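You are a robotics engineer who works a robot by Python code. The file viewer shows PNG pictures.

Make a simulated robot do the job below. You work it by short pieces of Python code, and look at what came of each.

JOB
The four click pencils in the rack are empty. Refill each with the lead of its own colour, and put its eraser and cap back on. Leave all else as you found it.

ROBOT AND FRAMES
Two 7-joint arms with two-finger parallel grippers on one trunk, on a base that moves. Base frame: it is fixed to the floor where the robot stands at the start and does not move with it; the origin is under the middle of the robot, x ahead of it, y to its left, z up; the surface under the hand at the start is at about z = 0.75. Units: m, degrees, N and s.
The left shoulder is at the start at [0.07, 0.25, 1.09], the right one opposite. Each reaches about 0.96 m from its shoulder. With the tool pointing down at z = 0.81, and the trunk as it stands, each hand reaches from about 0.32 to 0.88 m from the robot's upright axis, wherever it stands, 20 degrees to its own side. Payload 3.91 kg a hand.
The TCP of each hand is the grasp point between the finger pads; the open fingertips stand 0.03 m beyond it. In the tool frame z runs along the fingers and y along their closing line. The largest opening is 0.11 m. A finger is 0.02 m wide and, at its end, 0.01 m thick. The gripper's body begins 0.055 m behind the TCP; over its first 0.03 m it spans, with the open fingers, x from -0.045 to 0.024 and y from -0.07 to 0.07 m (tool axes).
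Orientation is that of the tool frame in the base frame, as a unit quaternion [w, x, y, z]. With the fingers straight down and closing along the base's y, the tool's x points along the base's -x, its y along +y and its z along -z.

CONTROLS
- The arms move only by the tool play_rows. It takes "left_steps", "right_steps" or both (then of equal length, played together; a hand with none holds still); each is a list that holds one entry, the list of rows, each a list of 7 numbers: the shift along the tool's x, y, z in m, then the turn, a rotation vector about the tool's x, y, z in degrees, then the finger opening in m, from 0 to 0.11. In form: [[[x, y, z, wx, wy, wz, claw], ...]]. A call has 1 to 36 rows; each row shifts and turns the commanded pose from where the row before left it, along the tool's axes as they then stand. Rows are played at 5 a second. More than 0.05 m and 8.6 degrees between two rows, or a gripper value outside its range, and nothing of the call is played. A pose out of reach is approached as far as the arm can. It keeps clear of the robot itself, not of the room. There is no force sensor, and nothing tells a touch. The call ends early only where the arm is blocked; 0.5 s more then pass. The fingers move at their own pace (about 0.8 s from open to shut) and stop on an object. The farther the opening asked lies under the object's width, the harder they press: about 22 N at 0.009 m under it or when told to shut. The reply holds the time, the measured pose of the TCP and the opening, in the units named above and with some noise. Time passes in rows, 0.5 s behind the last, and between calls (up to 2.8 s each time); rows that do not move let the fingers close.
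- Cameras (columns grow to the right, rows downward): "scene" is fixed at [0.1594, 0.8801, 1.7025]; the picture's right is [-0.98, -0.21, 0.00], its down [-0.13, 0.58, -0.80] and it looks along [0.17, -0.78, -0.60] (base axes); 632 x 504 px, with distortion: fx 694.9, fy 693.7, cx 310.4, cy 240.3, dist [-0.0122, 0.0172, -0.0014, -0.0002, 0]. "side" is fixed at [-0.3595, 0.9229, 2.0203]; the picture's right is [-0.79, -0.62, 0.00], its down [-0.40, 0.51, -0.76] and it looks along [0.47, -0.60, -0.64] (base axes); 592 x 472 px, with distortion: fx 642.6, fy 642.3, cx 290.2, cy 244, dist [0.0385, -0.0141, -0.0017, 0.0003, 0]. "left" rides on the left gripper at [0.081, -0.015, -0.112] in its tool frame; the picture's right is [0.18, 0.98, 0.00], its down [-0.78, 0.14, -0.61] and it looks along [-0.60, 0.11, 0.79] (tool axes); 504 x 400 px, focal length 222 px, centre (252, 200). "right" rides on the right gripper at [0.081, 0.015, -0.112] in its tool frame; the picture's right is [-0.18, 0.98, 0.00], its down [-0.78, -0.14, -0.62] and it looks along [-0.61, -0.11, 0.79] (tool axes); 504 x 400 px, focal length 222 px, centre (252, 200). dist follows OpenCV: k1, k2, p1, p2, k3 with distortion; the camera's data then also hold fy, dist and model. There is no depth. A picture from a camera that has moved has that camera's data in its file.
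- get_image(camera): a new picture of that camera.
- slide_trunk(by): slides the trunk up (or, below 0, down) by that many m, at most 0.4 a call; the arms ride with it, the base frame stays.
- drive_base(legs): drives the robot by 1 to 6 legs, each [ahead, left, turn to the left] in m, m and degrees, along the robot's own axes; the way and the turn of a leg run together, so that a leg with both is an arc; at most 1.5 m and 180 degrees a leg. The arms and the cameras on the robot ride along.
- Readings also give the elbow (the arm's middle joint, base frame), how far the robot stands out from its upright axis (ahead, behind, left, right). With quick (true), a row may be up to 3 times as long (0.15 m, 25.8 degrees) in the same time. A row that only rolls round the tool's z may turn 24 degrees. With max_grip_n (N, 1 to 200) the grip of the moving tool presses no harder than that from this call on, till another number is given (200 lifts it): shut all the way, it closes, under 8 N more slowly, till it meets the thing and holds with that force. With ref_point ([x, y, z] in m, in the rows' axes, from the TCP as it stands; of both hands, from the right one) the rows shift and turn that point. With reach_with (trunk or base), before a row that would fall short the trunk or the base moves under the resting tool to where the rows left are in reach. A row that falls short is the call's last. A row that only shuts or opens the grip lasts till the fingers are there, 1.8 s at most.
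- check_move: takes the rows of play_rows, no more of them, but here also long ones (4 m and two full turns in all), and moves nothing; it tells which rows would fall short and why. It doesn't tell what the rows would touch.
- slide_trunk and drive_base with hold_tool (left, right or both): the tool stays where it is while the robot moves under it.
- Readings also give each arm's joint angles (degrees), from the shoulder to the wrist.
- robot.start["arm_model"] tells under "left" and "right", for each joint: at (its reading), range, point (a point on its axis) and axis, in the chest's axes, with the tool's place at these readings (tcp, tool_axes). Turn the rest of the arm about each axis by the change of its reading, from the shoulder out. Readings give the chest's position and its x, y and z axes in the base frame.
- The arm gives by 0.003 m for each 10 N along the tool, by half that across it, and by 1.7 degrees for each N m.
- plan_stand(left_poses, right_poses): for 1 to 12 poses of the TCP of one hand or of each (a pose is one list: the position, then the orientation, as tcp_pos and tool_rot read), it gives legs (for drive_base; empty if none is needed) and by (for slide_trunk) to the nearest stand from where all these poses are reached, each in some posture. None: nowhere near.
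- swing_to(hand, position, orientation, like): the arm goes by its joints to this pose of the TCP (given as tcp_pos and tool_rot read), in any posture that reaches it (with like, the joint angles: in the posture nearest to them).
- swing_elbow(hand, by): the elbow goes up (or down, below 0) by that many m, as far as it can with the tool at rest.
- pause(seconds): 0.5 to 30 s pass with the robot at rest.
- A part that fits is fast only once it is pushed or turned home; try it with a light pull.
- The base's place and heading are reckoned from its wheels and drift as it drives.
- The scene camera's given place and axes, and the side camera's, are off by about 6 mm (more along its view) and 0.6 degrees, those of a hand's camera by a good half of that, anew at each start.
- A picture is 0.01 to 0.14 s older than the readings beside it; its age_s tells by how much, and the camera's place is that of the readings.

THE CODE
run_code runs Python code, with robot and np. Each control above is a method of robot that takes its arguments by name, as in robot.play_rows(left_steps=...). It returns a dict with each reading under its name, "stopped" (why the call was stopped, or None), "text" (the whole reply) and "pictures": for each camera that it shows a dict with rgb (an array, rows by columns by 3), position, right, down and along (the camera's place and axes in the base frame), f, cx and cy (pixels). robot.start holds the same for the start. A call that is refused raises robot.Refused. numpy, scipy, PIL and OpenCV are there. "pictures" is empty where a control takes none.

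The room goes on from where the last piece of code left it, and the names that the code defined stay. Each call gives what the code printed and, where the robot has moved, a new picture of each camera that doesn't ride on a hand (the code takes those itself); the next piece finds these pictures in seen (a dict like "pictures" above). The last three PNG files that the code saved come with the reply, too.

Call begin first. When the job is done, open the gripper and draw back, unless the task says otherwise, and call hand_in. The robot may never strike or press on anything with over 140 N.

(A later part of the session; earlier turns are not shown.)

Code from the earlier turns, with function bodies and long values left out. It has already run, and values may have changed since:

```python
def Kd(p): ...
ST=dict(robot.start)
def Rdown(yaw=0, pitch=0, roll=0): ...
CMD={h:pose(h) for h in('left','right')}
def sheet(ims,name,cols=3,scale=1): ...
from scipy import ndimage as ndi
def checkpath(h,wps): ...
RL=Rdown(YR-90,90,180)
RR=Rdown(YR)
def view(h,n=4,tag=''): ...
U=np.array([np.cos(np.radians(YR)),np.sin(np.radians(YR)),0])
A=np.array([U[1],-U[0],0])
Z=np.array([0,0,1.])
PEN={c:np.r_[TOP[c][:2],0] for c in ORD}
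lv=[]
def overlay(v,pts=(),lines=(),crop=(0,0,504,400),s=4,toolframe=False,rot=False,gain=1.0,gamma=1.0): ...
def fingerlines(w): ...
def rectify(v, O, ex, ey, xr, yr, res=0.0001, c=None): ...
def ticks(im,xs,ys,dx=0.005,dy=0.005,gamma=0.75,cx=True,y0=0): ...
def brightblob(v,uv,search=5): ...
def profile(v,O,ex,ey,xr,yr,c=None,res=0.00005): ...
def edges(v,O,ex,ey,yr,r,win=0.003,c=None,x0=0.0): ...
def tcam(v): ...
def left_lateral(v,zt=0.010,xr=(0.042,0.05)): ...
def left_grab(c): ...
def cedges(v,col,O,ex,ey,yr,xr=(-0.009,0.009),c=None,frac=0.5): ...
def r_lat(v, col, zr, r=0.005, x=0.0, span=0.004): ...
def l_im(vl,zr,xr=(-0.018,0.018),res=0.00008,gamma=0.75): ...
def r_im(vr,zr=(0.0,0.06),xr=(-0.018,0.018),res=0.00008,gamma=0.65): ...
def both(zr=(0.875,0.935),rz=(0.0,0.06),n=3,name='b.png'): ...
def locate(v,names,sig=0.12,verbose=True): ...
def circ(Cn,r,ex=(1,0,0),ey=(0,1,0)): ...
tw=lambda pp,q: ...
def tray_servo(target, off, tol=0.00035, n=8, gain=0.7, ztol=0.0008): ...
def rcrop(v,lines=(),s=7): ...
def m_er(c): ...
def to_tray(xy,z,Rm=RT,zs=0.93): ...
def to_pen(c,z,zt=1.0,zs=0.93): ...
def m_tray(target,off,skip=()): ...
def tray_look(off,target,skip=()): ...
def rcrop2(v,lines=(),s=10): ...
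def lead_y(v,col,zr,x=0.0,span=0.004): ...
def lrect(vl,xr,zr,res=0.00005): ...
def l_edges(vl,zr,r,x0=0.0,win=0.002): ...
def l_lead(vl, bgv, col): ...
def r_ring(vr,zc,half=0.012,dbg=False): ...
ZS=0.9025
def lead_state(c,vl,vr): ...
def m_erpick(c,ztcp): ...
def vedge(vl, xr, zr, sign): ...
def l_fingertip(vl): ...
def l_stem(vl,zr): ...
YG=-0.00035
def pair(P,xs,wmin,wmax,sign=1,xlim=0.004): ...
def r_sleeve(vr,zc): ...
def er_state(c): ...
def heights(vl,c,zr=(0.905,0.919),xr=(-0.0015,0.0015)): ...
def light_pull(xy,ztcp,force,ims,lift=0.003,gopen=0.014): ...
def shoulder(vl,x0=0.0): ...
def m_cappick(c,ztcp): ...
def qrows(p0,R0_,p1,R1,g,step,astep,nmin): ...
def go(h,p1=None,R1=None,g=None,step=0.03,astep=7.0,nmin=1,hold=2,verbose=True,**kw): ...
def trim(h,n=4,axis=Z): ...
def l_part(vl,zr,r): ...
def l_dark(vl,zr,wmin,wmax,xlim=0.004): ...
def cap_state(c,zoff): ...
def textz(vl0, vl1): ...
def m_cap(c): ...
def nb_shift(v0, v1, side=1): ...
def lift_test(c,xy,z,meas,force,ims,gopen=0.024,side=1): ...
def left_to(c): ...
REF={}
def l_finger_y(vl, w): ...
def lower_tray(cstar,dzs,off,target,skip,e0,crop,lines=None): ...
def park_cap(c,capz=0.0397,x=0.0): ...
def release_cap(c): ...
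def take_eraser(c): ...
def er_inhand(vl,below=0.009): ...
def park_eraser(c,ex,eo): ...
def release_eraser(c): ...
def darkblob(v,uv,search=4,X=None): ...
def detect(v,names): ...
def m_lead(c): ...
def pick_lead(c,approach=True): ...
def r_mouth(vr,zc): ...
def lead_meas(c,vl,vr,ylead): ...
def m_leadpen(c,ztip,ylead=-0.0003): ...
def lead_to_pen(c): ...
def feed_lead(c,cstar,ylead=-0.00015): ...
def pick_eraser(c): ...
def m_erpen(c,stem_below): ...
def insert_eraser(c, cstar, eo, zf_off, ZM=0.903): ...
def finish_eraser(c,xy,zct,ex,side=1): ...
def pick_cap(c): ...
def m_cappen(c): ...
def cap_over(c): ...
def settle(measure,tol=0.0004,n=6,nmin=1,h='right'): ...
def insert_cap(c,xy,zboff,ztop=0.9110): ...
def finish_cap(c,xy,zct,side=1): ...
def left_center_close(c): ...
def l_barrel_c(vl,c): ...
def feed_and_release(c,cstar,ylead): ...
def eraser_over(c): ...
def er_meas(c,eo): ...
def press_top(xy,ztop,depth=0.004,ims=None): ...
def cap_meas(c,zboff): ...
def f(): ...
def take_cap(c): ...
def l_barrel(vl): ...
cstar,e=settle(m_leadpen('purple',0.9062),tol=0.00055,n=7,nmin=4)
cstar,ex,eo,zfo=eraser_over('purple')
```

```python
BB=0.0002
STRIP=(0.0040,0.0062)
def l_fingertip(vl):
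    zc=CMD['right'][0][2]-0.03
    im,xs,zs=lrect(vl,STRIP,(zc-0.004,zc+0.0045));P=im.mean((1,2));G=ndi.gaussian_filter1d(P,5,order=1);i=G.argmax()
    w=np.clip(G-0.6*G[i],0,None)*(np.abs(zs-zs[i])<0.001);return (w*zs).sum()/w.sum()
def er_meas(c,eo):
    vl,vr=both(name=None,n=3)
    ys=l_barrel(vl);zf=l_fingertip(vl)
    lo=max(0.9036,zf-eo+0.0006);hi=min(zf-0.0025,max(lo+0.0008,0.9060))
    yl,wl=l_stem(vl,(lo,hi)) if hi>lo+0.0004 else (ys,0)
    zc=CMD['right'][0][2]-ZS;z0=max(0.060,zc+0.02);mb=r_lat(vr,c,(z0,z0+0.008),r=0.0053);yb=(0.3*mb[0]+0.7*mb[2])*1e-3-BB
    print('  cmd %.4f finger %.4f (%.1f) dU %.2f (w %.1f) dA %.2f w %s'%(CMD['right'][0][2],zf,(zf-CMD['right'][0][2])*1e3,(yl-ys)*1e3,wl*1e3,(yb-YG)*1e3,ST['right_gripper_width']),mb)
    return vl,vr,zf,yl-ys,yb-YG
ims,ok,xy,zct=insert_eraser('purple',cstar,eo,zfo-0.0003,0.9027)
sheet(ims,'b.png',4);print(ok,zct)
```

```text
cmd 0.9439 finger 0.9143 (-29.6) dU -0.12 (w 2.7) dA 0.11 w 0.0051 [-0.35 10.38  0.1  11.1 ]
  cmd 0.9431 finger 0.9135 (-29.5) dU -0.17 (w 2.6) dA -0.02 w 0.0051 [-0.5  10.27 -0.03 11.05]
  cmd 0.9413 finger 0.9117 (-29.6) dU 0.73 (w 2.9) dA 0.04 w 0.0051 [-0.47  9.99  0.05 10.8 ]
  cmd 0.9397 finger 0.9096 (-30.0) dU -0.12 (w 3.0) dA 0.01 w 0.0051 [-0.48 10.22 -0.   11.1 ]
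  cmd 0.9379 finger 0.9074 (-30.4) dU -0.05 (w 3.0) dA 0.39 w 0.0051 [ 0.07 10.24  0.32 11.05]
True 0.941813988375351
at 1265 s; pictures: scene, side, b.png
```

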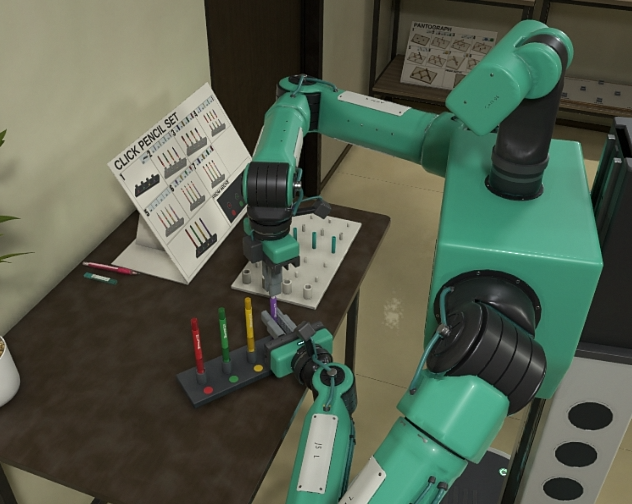

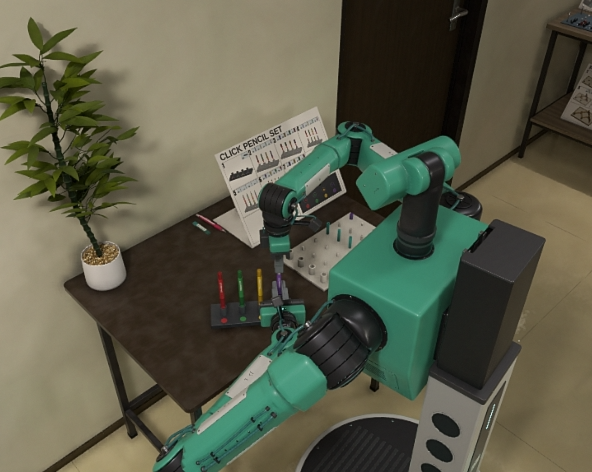

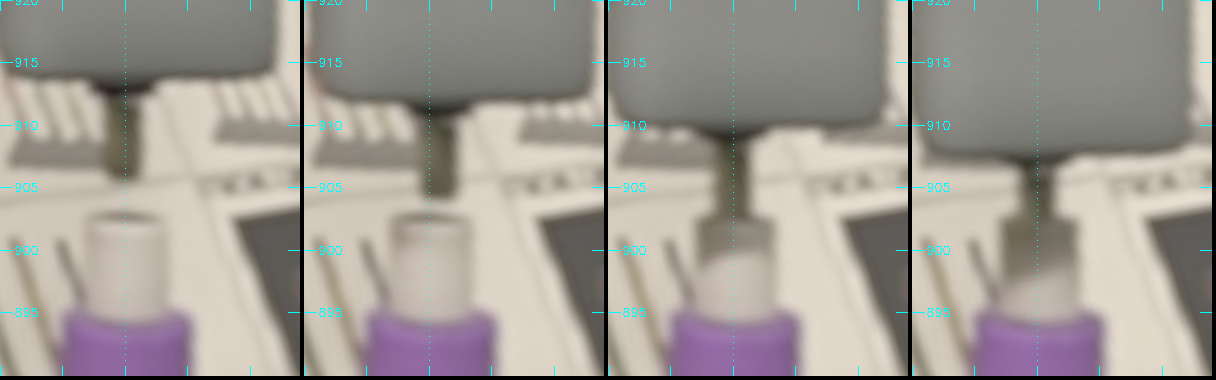

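```python
STRIP=(0.0056,0.0068)
rose=finish_eraser('purple',xy,zct-0.0014,ex,side=-1);print(rose)
```

```text
seated (np.float64(910.7), np.float64(894.4), np.float64(16.3)) was (np.float64(910.48), np.float64(894.23), np.float64(16.25))
freed (np.float64(910.34), np.float64(893.87), np.float64(16.47)) 0.0006249999999999294
  press: free offset -29.8, cmd 0.9363 finger 0.9095 lag 3.0
    [1.13 6.03 1.12 5.35]
   err mm [-1.    1.02  0.  ]
    [0.19 6.01 0.07 5.45]
   err mm [-0.3   0.31  0.  ]
right at [ 0.4158 -0.0166  0.9357] err mm [0.8 0.3 0.2] ang [0.21 0.09 0.26] w 0.0057 t 1286.0
pencil rose (np.float64(1.9), np.float64(0.2), 1.0) finger rose 2.1 neighbour (np.float64(0.0), np.float64(0.1))
after test (np.float64(910.48), np.float64(894.16), np.float64(16.32)) 0.0003999999999999299
1.9
at 1291 s; pictures: scene, side, b.png
```

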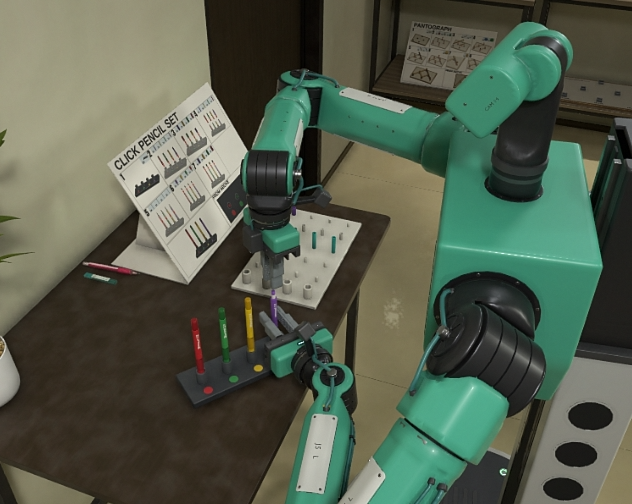

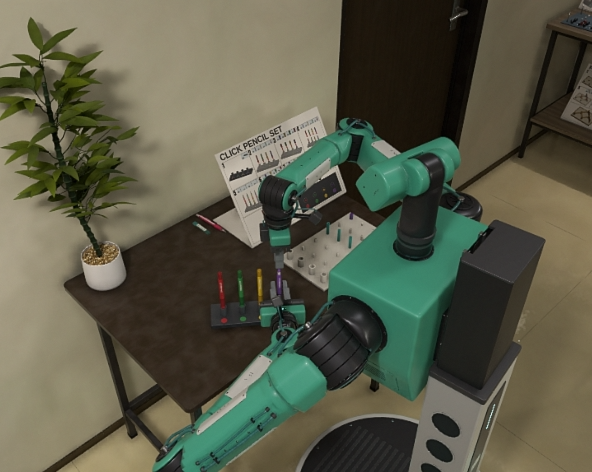

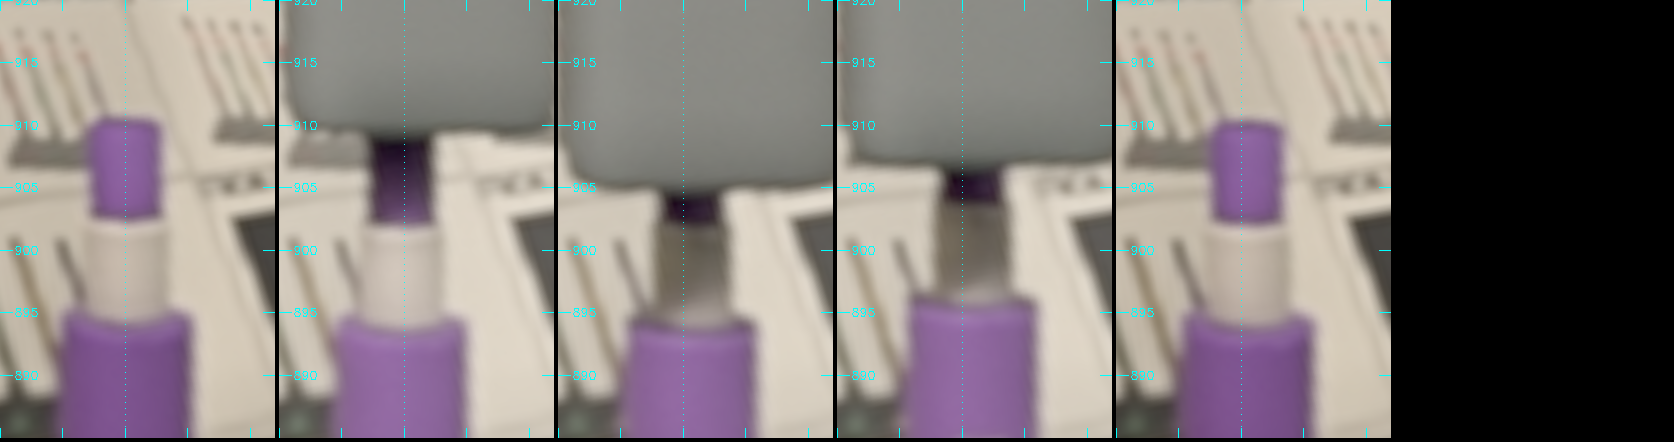

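```python
REF['purple_pxy']=REF['purple_pxy']+0.001*RR[:,1]
press_top(REF['purple_pxy'],0.9102,0.0035)
cstar,zboff,vl=cap_over('purple'); h=heights(vl,'purple',(0.906,0.914)); print(cstar,zboff,h, heights(REF['purple_er'],'purple',(0.906,0.914)))
```

```text
press: free offset -29.7, cmd 0.9364 finger 0.9096 lag 2.9
right at [ 0.4873 -0.4713  0.8256] err mm [ 0.5 -0.4  0.1] ang [-0.11  0.01  0.14] w 0.022 t 1306.5
  at 2 [-2.04 -0.7  27.26] read z 0.8256 cmd z 0.8255
right at [ 0.4883 -0.4698  0.7973] err mm [ 0.1  0.6 -0.9] ang [-0.11  0.01  0.14] w 0.022 t 1308.5
    model -0.62 seen [-1.43  9.53 -1.3   9.  ] 2
   err mm [ 1.56 -1.31 -0.83]
    model 0.52 seen [-0.52  9.68 -0.5   9.  ] 2
   err mm [-0.71 -0.11 -0.19]
    model 0.46 seen [-0.37  9.68 -0.38  8.85] 2
   err mm [ 0.15 -0.1  -0.62]
    model 1.12 seen [0.12 9.64 0.17 8.95] 2
   err mm [-0.33  0.5  -0.02]
right at [ 0.4895 -0.4725  0.7978] err mm [ 0.3 -1.1  0.6] ang [0.   0.   0.38] w 0.0103 t 1314.3
right at [ 0.4139 -0.0139  0.9669] err mm [-1.2  0.7  0.9] ang [ 0.04 -0.11  0.11] w 0.0103 t 1326.1
 trim right [-0.4  0.3  1.4] [-0.11 -0.04  0.03]
right at [ 0.4144 -0.0178  0.9576] err mm [-0.7 -0.8 -0.4] ang [0.17 0.19 0.01] w 0.0103 t 1332.6
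    L barrel 0.45 cap 1.72 (w 10.0) bottom 0.9176 cmd 0.9580| R sleeve -0.23 (w 7.0) barrel [ 0.41 11.69 -0.2  11.2 ]
   err mm [0.82 0.99 0.  ]
    L barrel 0.42 cap 0.95 (w 10.1) bottom 0.9170 cmd 0.9580| R sleeve -1.18 (w 7.2) barrel [-0.82 12.2  -1.28 11.25]
   err mm [ 0.99 -0.26  0.  ]
    L barrel 0.42 cap 0.07 (w 10.0) bottom 0.9173 cmd 0.9580| R sleeve -0.68 (w 7.8) barrel [-0.17 12.05 -0.6  11.5 ]
   err mm [-0.05 -0.45 -0.  ]
    L barrel 0.42 cap 0.02 (w 10.0) bottom 0.9162 cmd 0.9580| R sleeve 0.02 (w 7.7) barrel [ 0.54 11.85  0.15 11.5 ]
   err mm [-0.59  0.03  0.  ]
    L barrel 0.42 cap -0.23 (w 9.9) bottom 0.9175 cmd 0.9580| R sleeve 0.57 (w 7.2) barrel [ 1.05 12.27  0.47 10.85]
   err mm [-1.07  0.17  0.  ]
    L barrel 0.47 cap 0.70 (w 9.9) bottom 0.9166 cmd 0.9580| R sleeve 0.45 (w 7.3) barrel [ 1.01 12.19  0.4  11.4 ]
   err mm [-0.38  0.71  0.  ]
[ 0.4151 -0.0161  0.958 ] -0.041015573895390144 (np.float64(910.47), np.float64(894.17), np.float64(16.3)) (np.float64(910.48), np.float64(894.23), np.float64(16.25))
at 1341 s; pictures: scene, side, b.png
```

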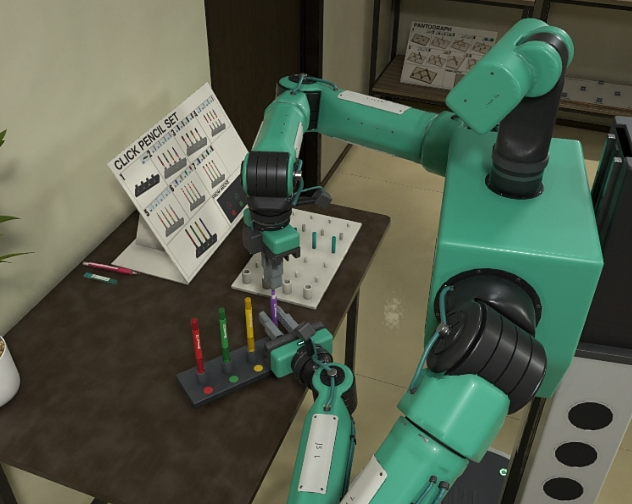

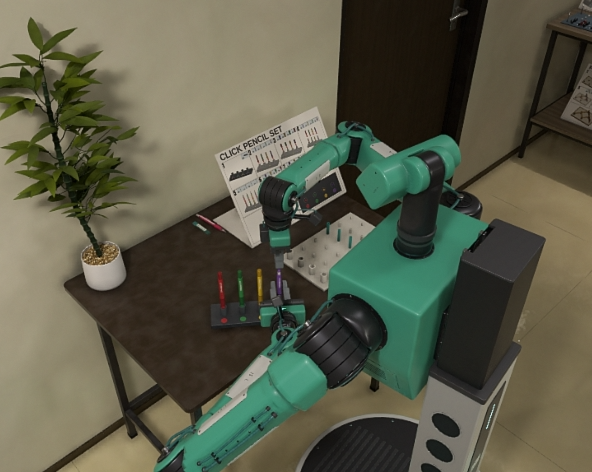

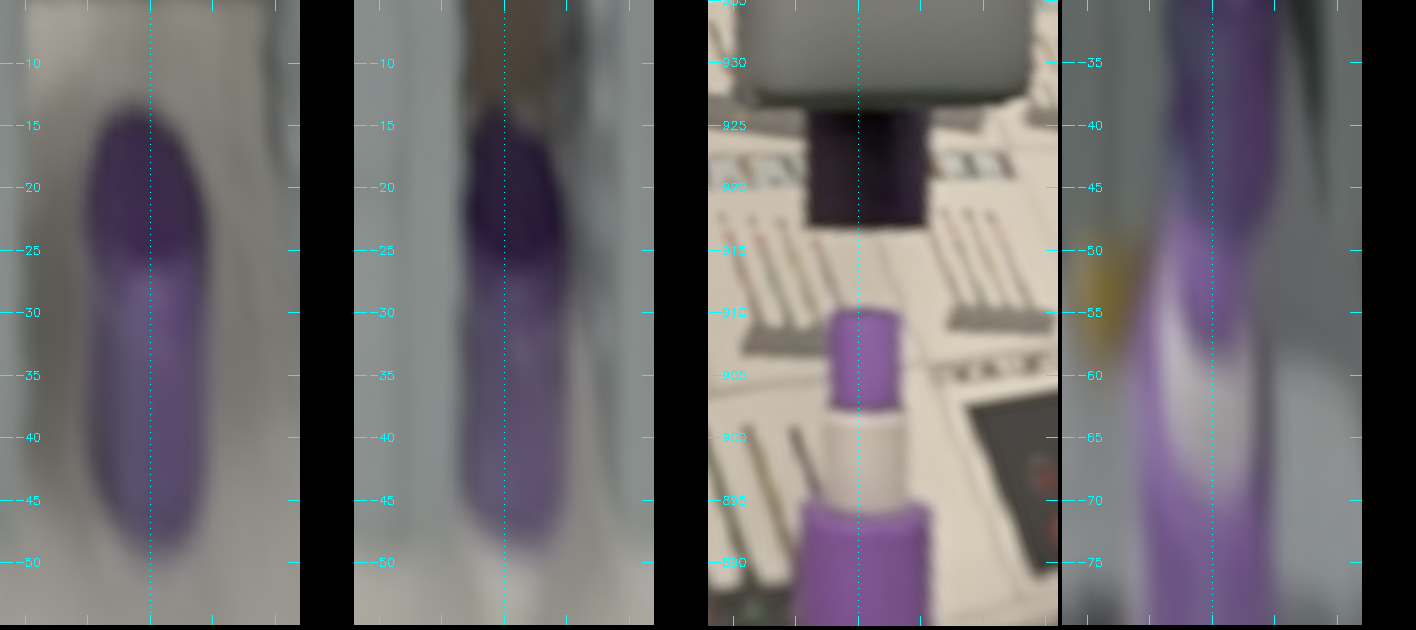

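```python
ims,ok,xy,zct=insert_cap('purple',cstar,zboff,h[0]*1e-3); sheet(ims,'b.png',6); print(ok,xy,zct)
```

```text
cmd 0.9539 finger 0.9226 0.9225 (-31.4) dU 0.42 (w 10.0) dA 0.78 w 0.0103
  cmd 0.9528 finger 0.9211 0.9212 (-31.6) dU -0.17 (w 9.9) dA 0.12 w 0.0103
  cmd 0.9494 finger 0.9178 0.9179 (-31.5) dU 0.13 (w 10.1) dA -0.05 w 0.0103
  cmd 0.9454 finger 0.9134 0.9134 (-32.0) dU -0.20 (w 10.0) dA -0.39 w 0.0103
  cmd 0.9419 finger 0.9096 0.9085 (-32.3) dU -0.15 (w 10.0) dA 0.04 w 0.0103
  cmd 0.9399 finger 0.9079 0.9080 (-31.9) dU -0.17 (w 9.9) dA -0.11 w 0.0103
  cmd 0.9374 finger 0.9049 0.9049 (-32.6) dU -0.20 (w 10.1) dA -0.09 w 0.0103
True [ 0.415  -0.0159] 0.9514855738953901
at 1352 s; pictures: scene, side, b.png
```

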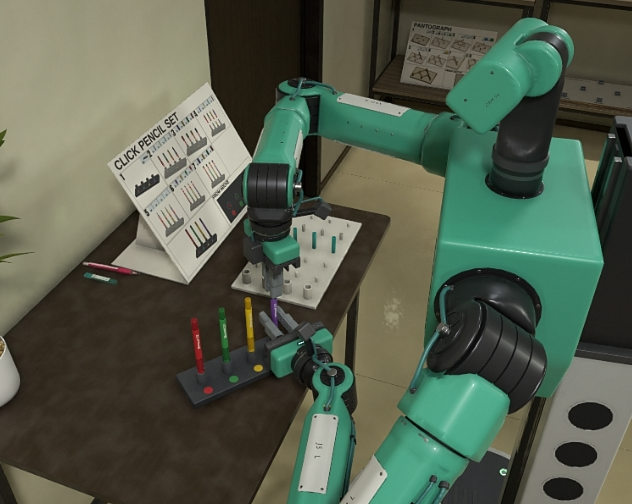

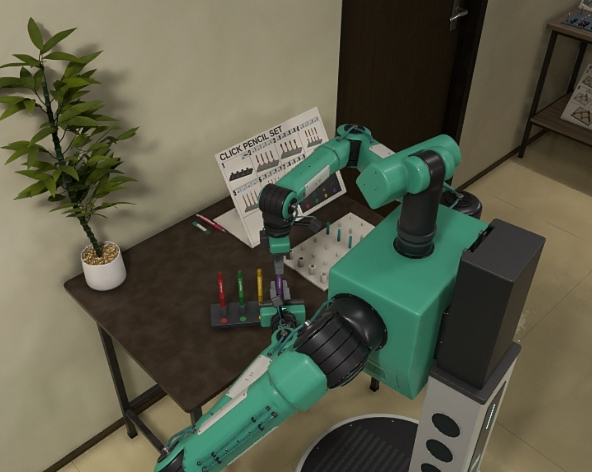

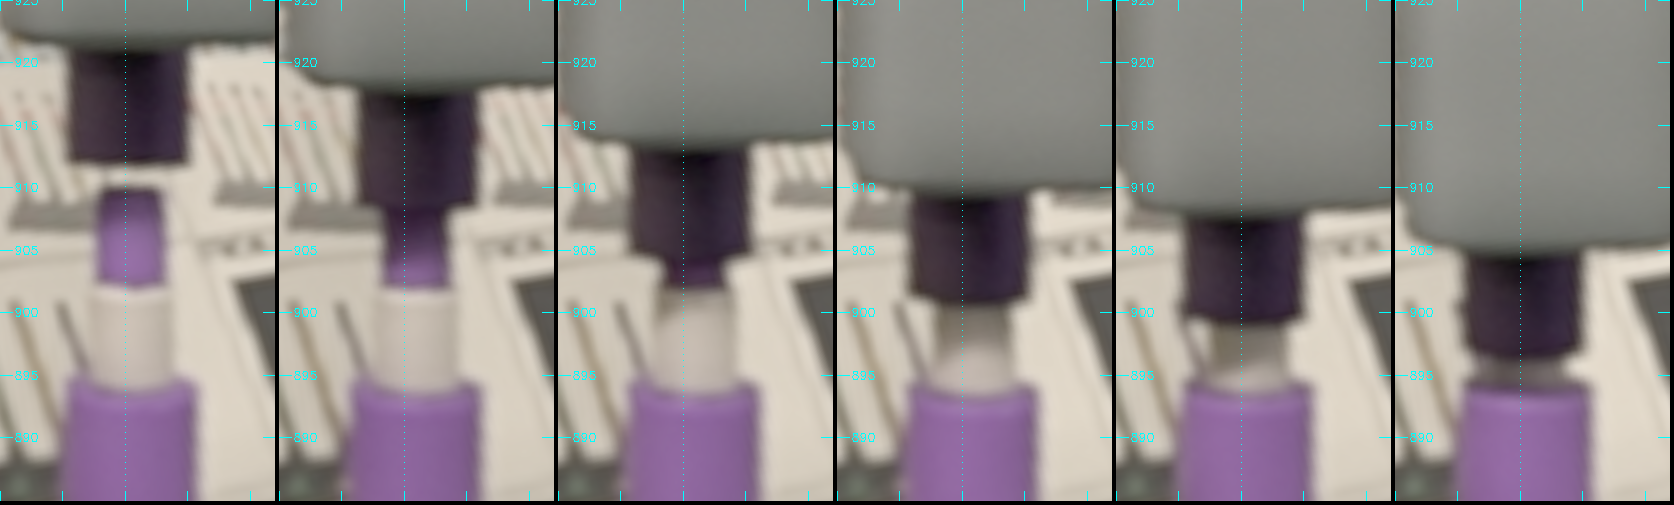

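```python
rose=finish_cap('purple',xy,zct,side=-1); print(rose)
```

```text
seated (np.float64(914.36), np.float64(893.11), np.float64(21.26)) was (np.float64(914.45), np.float64(893.57), np.float64(20.88))
  press: free offset -30.5, cmd 0.9394 finger 0.9135 lag 4.5
    [-0.98  9.96 -0.83 10.25]
   err mm [ 0.42 -0.43 -0.  ]
    [-0.19 10.09  0.05 10.3 ]
   err mm [-0.16  0.16  0.  ]
right at [ 0.4154 -0.0162  0.9338] err mm [ 0.   0.1 -0.7] ang [ 0.09 -0.21 -0.1 ] w 0.0104 t 1372.3
code98:7: RuntimeWarning: invalid value encountered in scalar divide
  w=np.clip(G-0.6*G[i],0,None)*(np.abs(zs-zs[i])<0.001);return (w*zs).sum()/w.sum()
pencil rose (np.float64(2.0), np.float64(-0.1), 0.99) finger rose nan neighbour (np.float64(0.0), np.float64(0.0))
  press: free offset -31.0, cmd 0.9404 finger 0.9136 lag 4.2
after (np.float64(914.41), np.float64(893.24), np.float64(21.17)) 0.00029999999999993227
2.0
at 1386 s; pictures: scene, side, b.png
```

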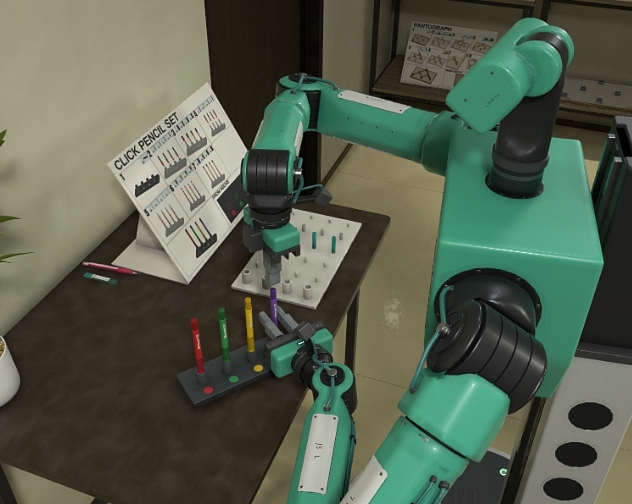

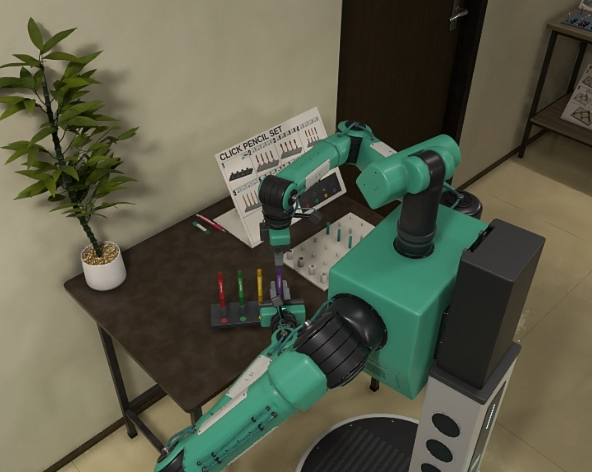

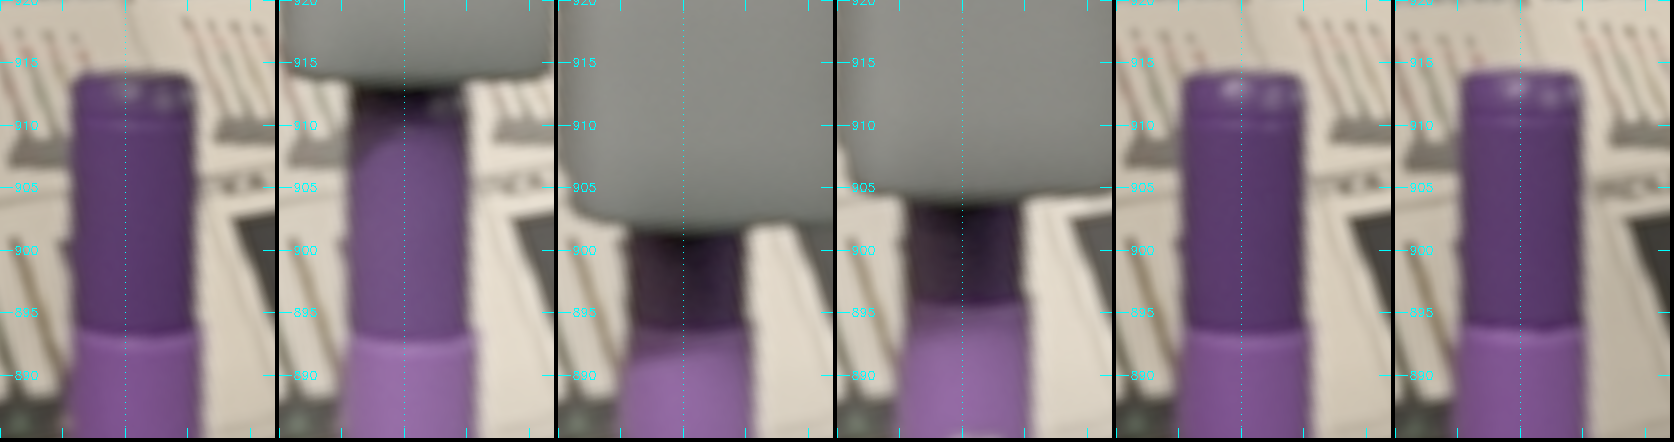

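```python
p=CMD['right'][0]
go('right',np.r_[p[:2],1.02],step=0.015,hold=1)
go('right',[0.44,-0.2,1.02],Rdown(-10),step=0.04,hold=2)
go('right',g=0.08,hold=3,max_grip_n=200)
pl=CMD['left'][0]
for d in (0.06,0.08,0.10):
    print(d, checkpath('left',[(pl-d*A,RL)]))
print(checkpath('left',[(pl-0.06*A,RL),(PEN['green']*[1,1,0]-0.11*A+0.845*Z,RL)]))
print(PEN,A,U)
```

```text
right at [ 0.4142 -0.0159  1.018 ] err mm [-0.8  0.  -2. ] ang [0.06 0.15 0.01] w 0.0 t 1386.9
right at [ 0.4402 -0.201   1.0196] err mm [ 0.2 -1.  -0.4] ang [-0.22  0.13  0.02] w 0.0 t 1389.1
right at [ 0.4401 -0.2024  1.0192] err mm [ 0.1 -2.4 -0.8] ang [ 0.1  -0.12  0.02] w 0.08 t 1390.6
0.06 every row is in reach
0.08 every row is in reach
0.1 every row is in reach
every row is in reach
{'red': array([0.522 , 0.0884, 0.    ]), 'green': array([0.4865, 0.0538, 0.    ]), 'yellow': array([0.4508, 0.0191, 0.    ]), 'purple': array([ 0.4153, -0.0156,  0.    ])} [ 0.6984 -0.7157  0.    ] [0.7157 0.6984 0.    ]
at 1391 s; pictures: scene, side
```

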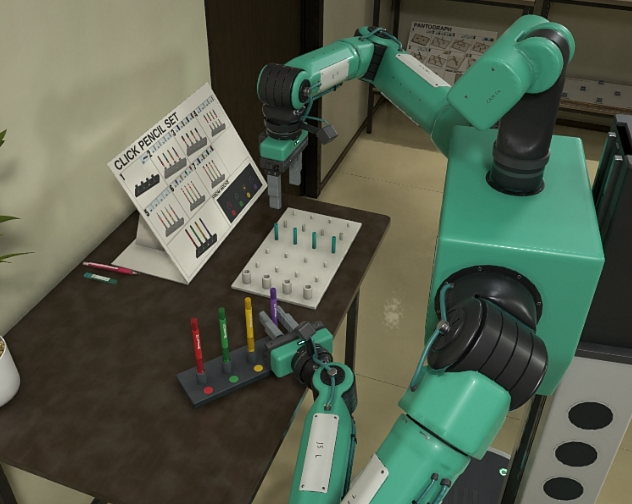

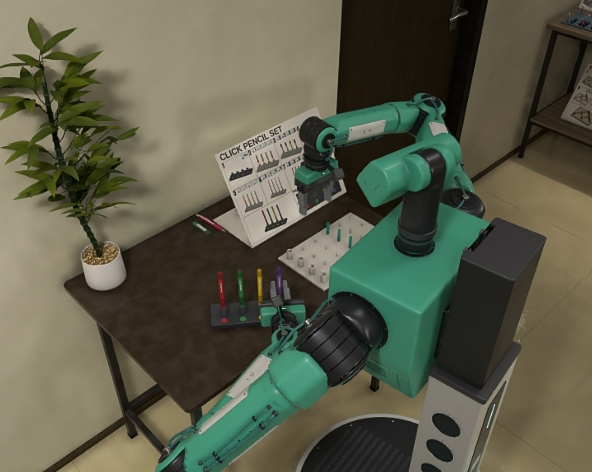

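```python
go('left',g=0.034,hold=3)
pl=CMD['left'][0].copy()
go('left',pl-0.075*A,RL,step=0.008,hold=2)
go('left',PEN['green']*[1,1,0]-0.11*A+0.845*Z,RL,step=0.015,hold=3)
vl=view('left',4)
from PIL import Image
def up(a,box,s):
    a=np.clip(a,0,255).astype(np.uint8)
    im=Image.fromarray(a).crop(box);return np.array(im.resize((im.width*s,im.height*s),Image.BICUBIC))
sc=robot.get_image(camera='scene')['pictures']['scene']['rgb']
s0=robot.start['pictures']['scene']['rgb']
Image.fromarray(np.hstack([up(s0,(70,70,400,420),2),up(sc,(70,70,400,420),2)])).save('a.png')
Image.fromarray(np.hstack([up(lv[0]['rgb'],(0,0,504,400),2),up(vl['rgb'],(0,0,504,400),2)])).save('b.png')
print(lv[0]['position'],vl['position'])
```

```text
left at [ 0.4096 -0.0079  0.8416] err mm [ 0.8 -0.  -1.4] ang [ 0.21  0.09 -0.25] w 0.0337 t 1392.6
left at [0.3572 0.0452 0.842 ] err mm [ 0.8 -0.6 -1. ] ang [ 0.14  0.12 -0.32] w 0.0337 t 1395.1
left at [0.4095 0.133  0.844 ] err mm [-0.1  0.4 -1. ] ang [ 0.21  0.09 -0.1 ] w 0.0337 t 1397.2
[0.3382 0.2257 0.9263] [0.3423 0.2248 0.9264]
at 1397 s; pictures: scene, side, a.png
```

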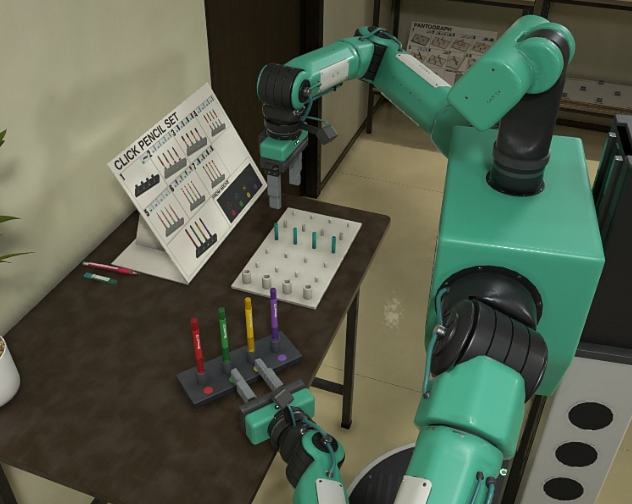

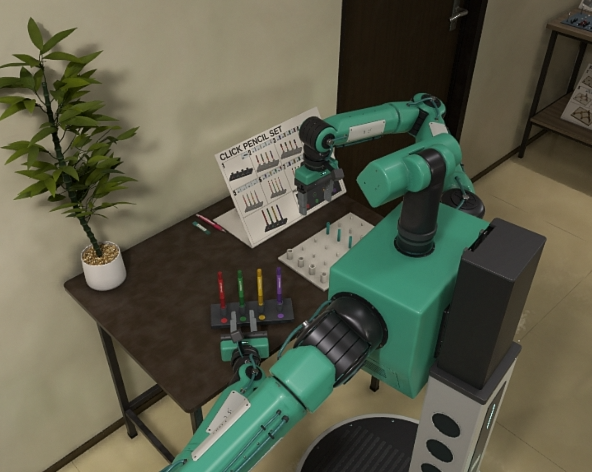

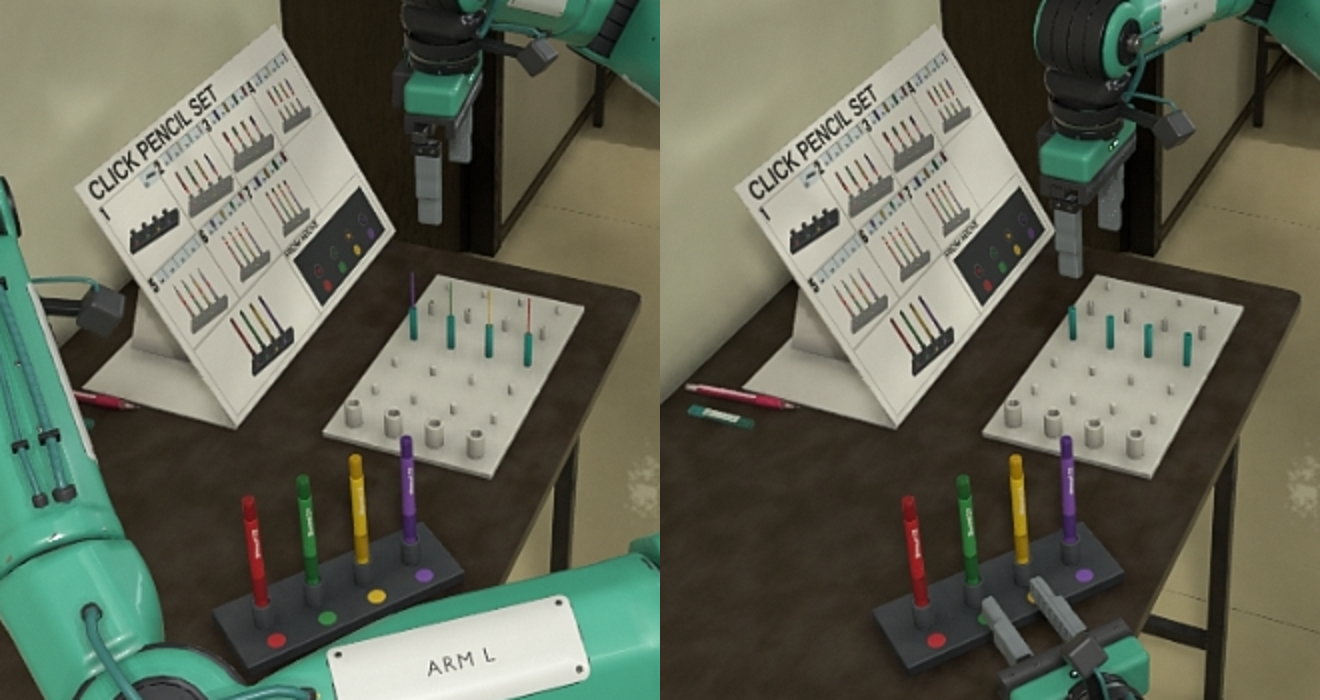

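View /workdir/runs/start0/b.png

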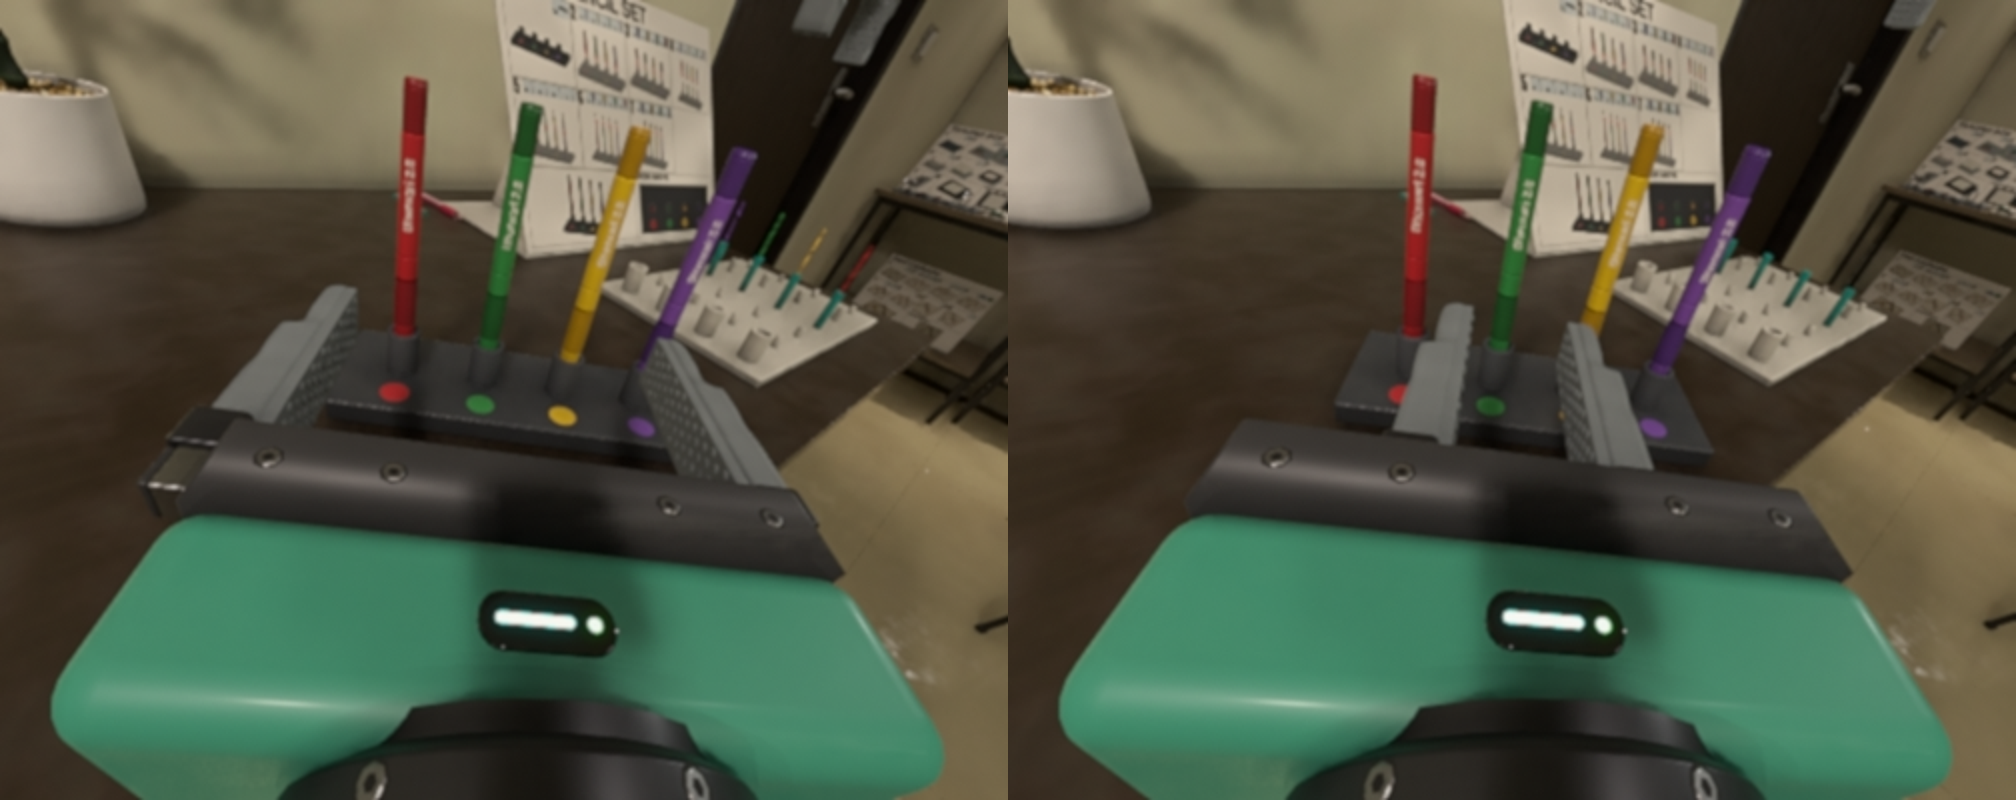

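```python
tgt=PEN['red']*[1,1,0]-0.17*A+0.87*Z
r=checkpath('left',[(tgt,RL)]);print(r)
if 'every row' not in r:
    tgt=PEN['red']*[1,1,0]-0.13*A+0.845*Z;print(checkpath('left',[(tgt,RL)]))
go('left',tgt,RL,step=0.02,hold=1)
go('left',g=0.11,hold=3,max_grip_n=200)
go('right',[0.46,-0.27,1.02],Rdown(-10),g=0.11,step=0.03,hold=3)
vl=view('left',4);vr=view('right',4)
Image.fromarray(np.hstack([up(vl['rgb'],(0,0,504,400),2),up(vr['rgb'],(0,0,504,400),2)])).save('c.png')
sd=robot.get_image(camera='side')['pictures']['side']['rgb']
Image.fromarray(np.hstack([up(robot.start['pictures']['side']['rgb'],(50,90,400,420),2),up(sd,(50,90,400,420),2)])).save('a.png')
```

```text
every row is in reach
left at [0.403  0.2098 0.8688] err mm [-0.3 -0.3 -1.2] ang [ 0.21  0.09 -0.25] w 0.0337 t 1398.7
left at [0.4032 0.2098 0.8693] err mm [-0.1 -0.3 -0.7] ang [ 0.16 -0.24 -0.18] w 0.1096 t 1400.3
right at [ 0.4603 -0.2715  1.0195] err mm [ 0.3 -1.5 -0.5] ang [-0.01 -0.11 -0.1 ] w 0.1099 t 1401.7
at 1402 s; pictures: scene, side, a.png
```

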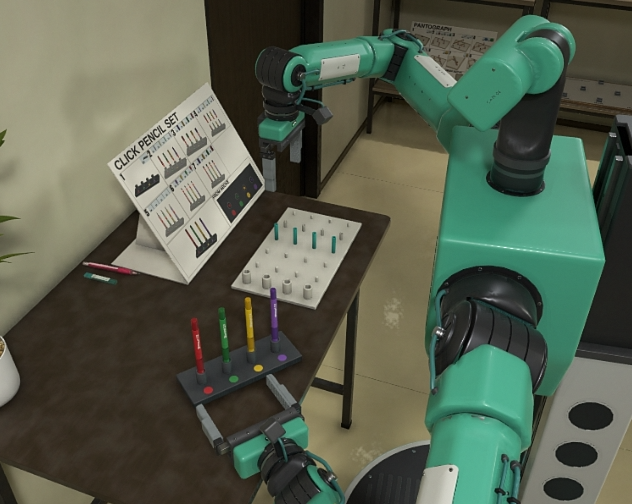

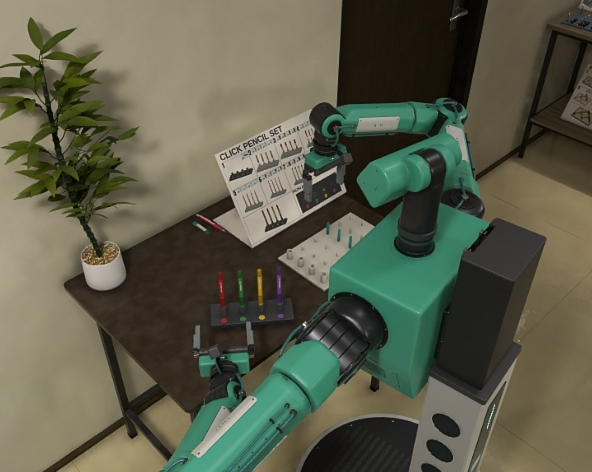

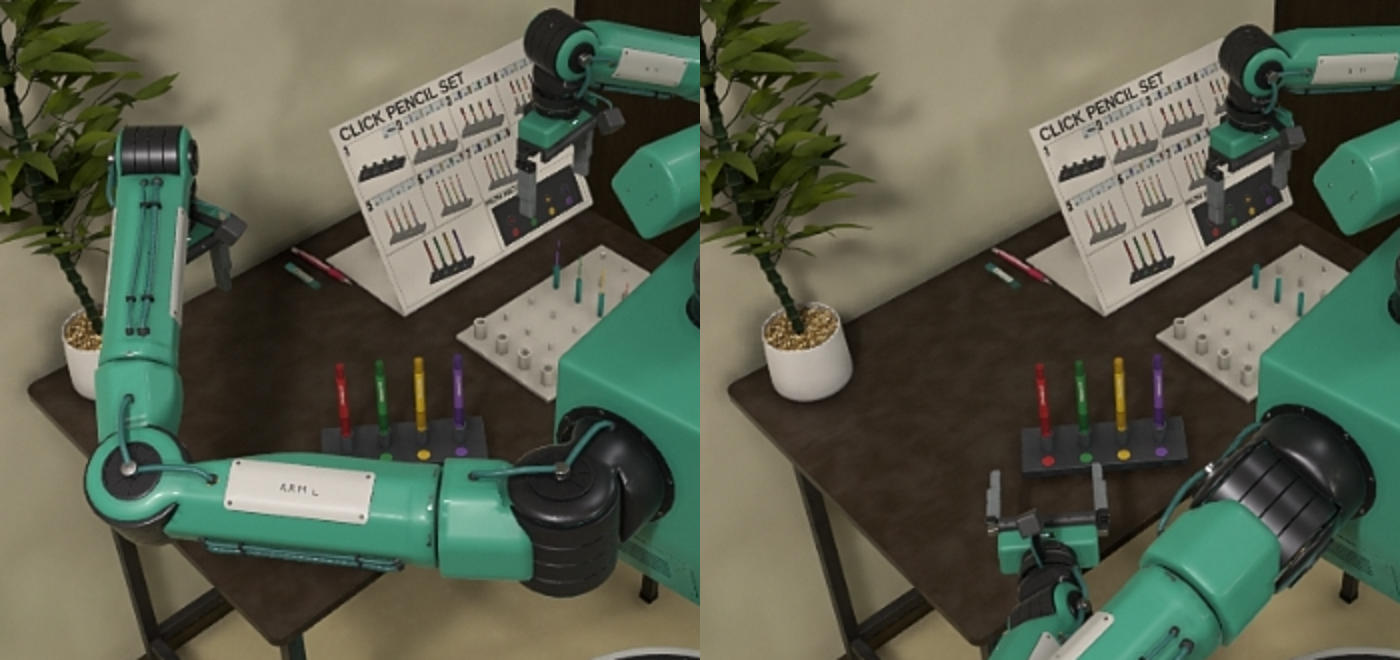

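View /workdir/runs/start0/c.png

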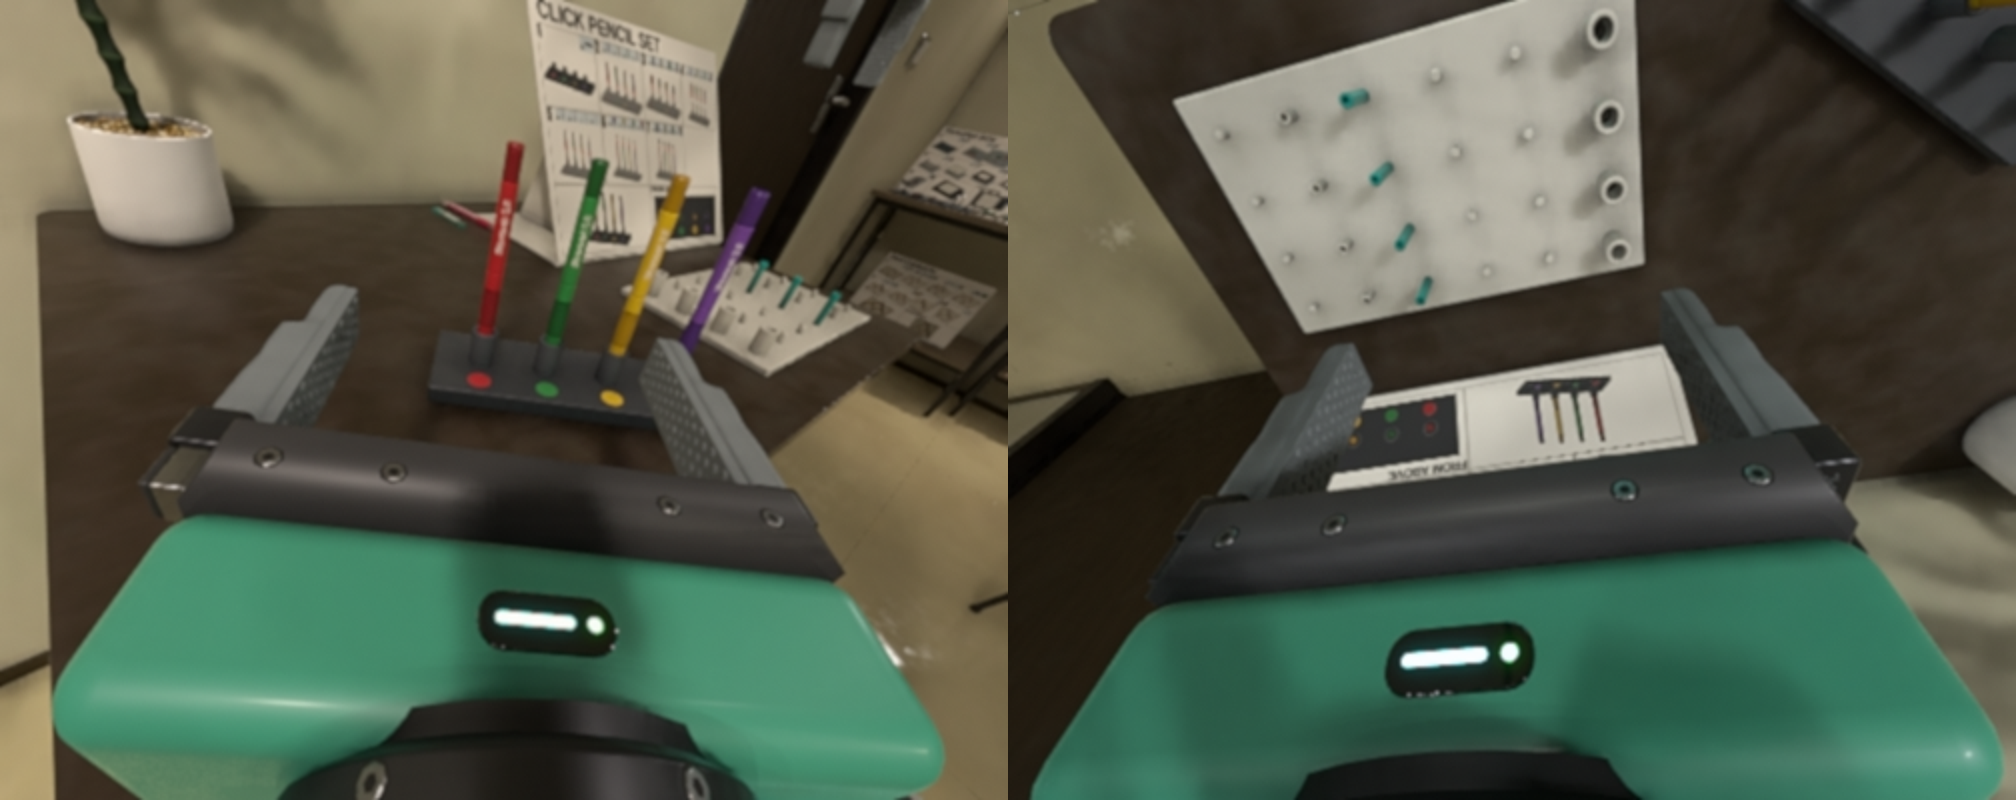

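Request:
hand_in()

```text
Handed in.
```

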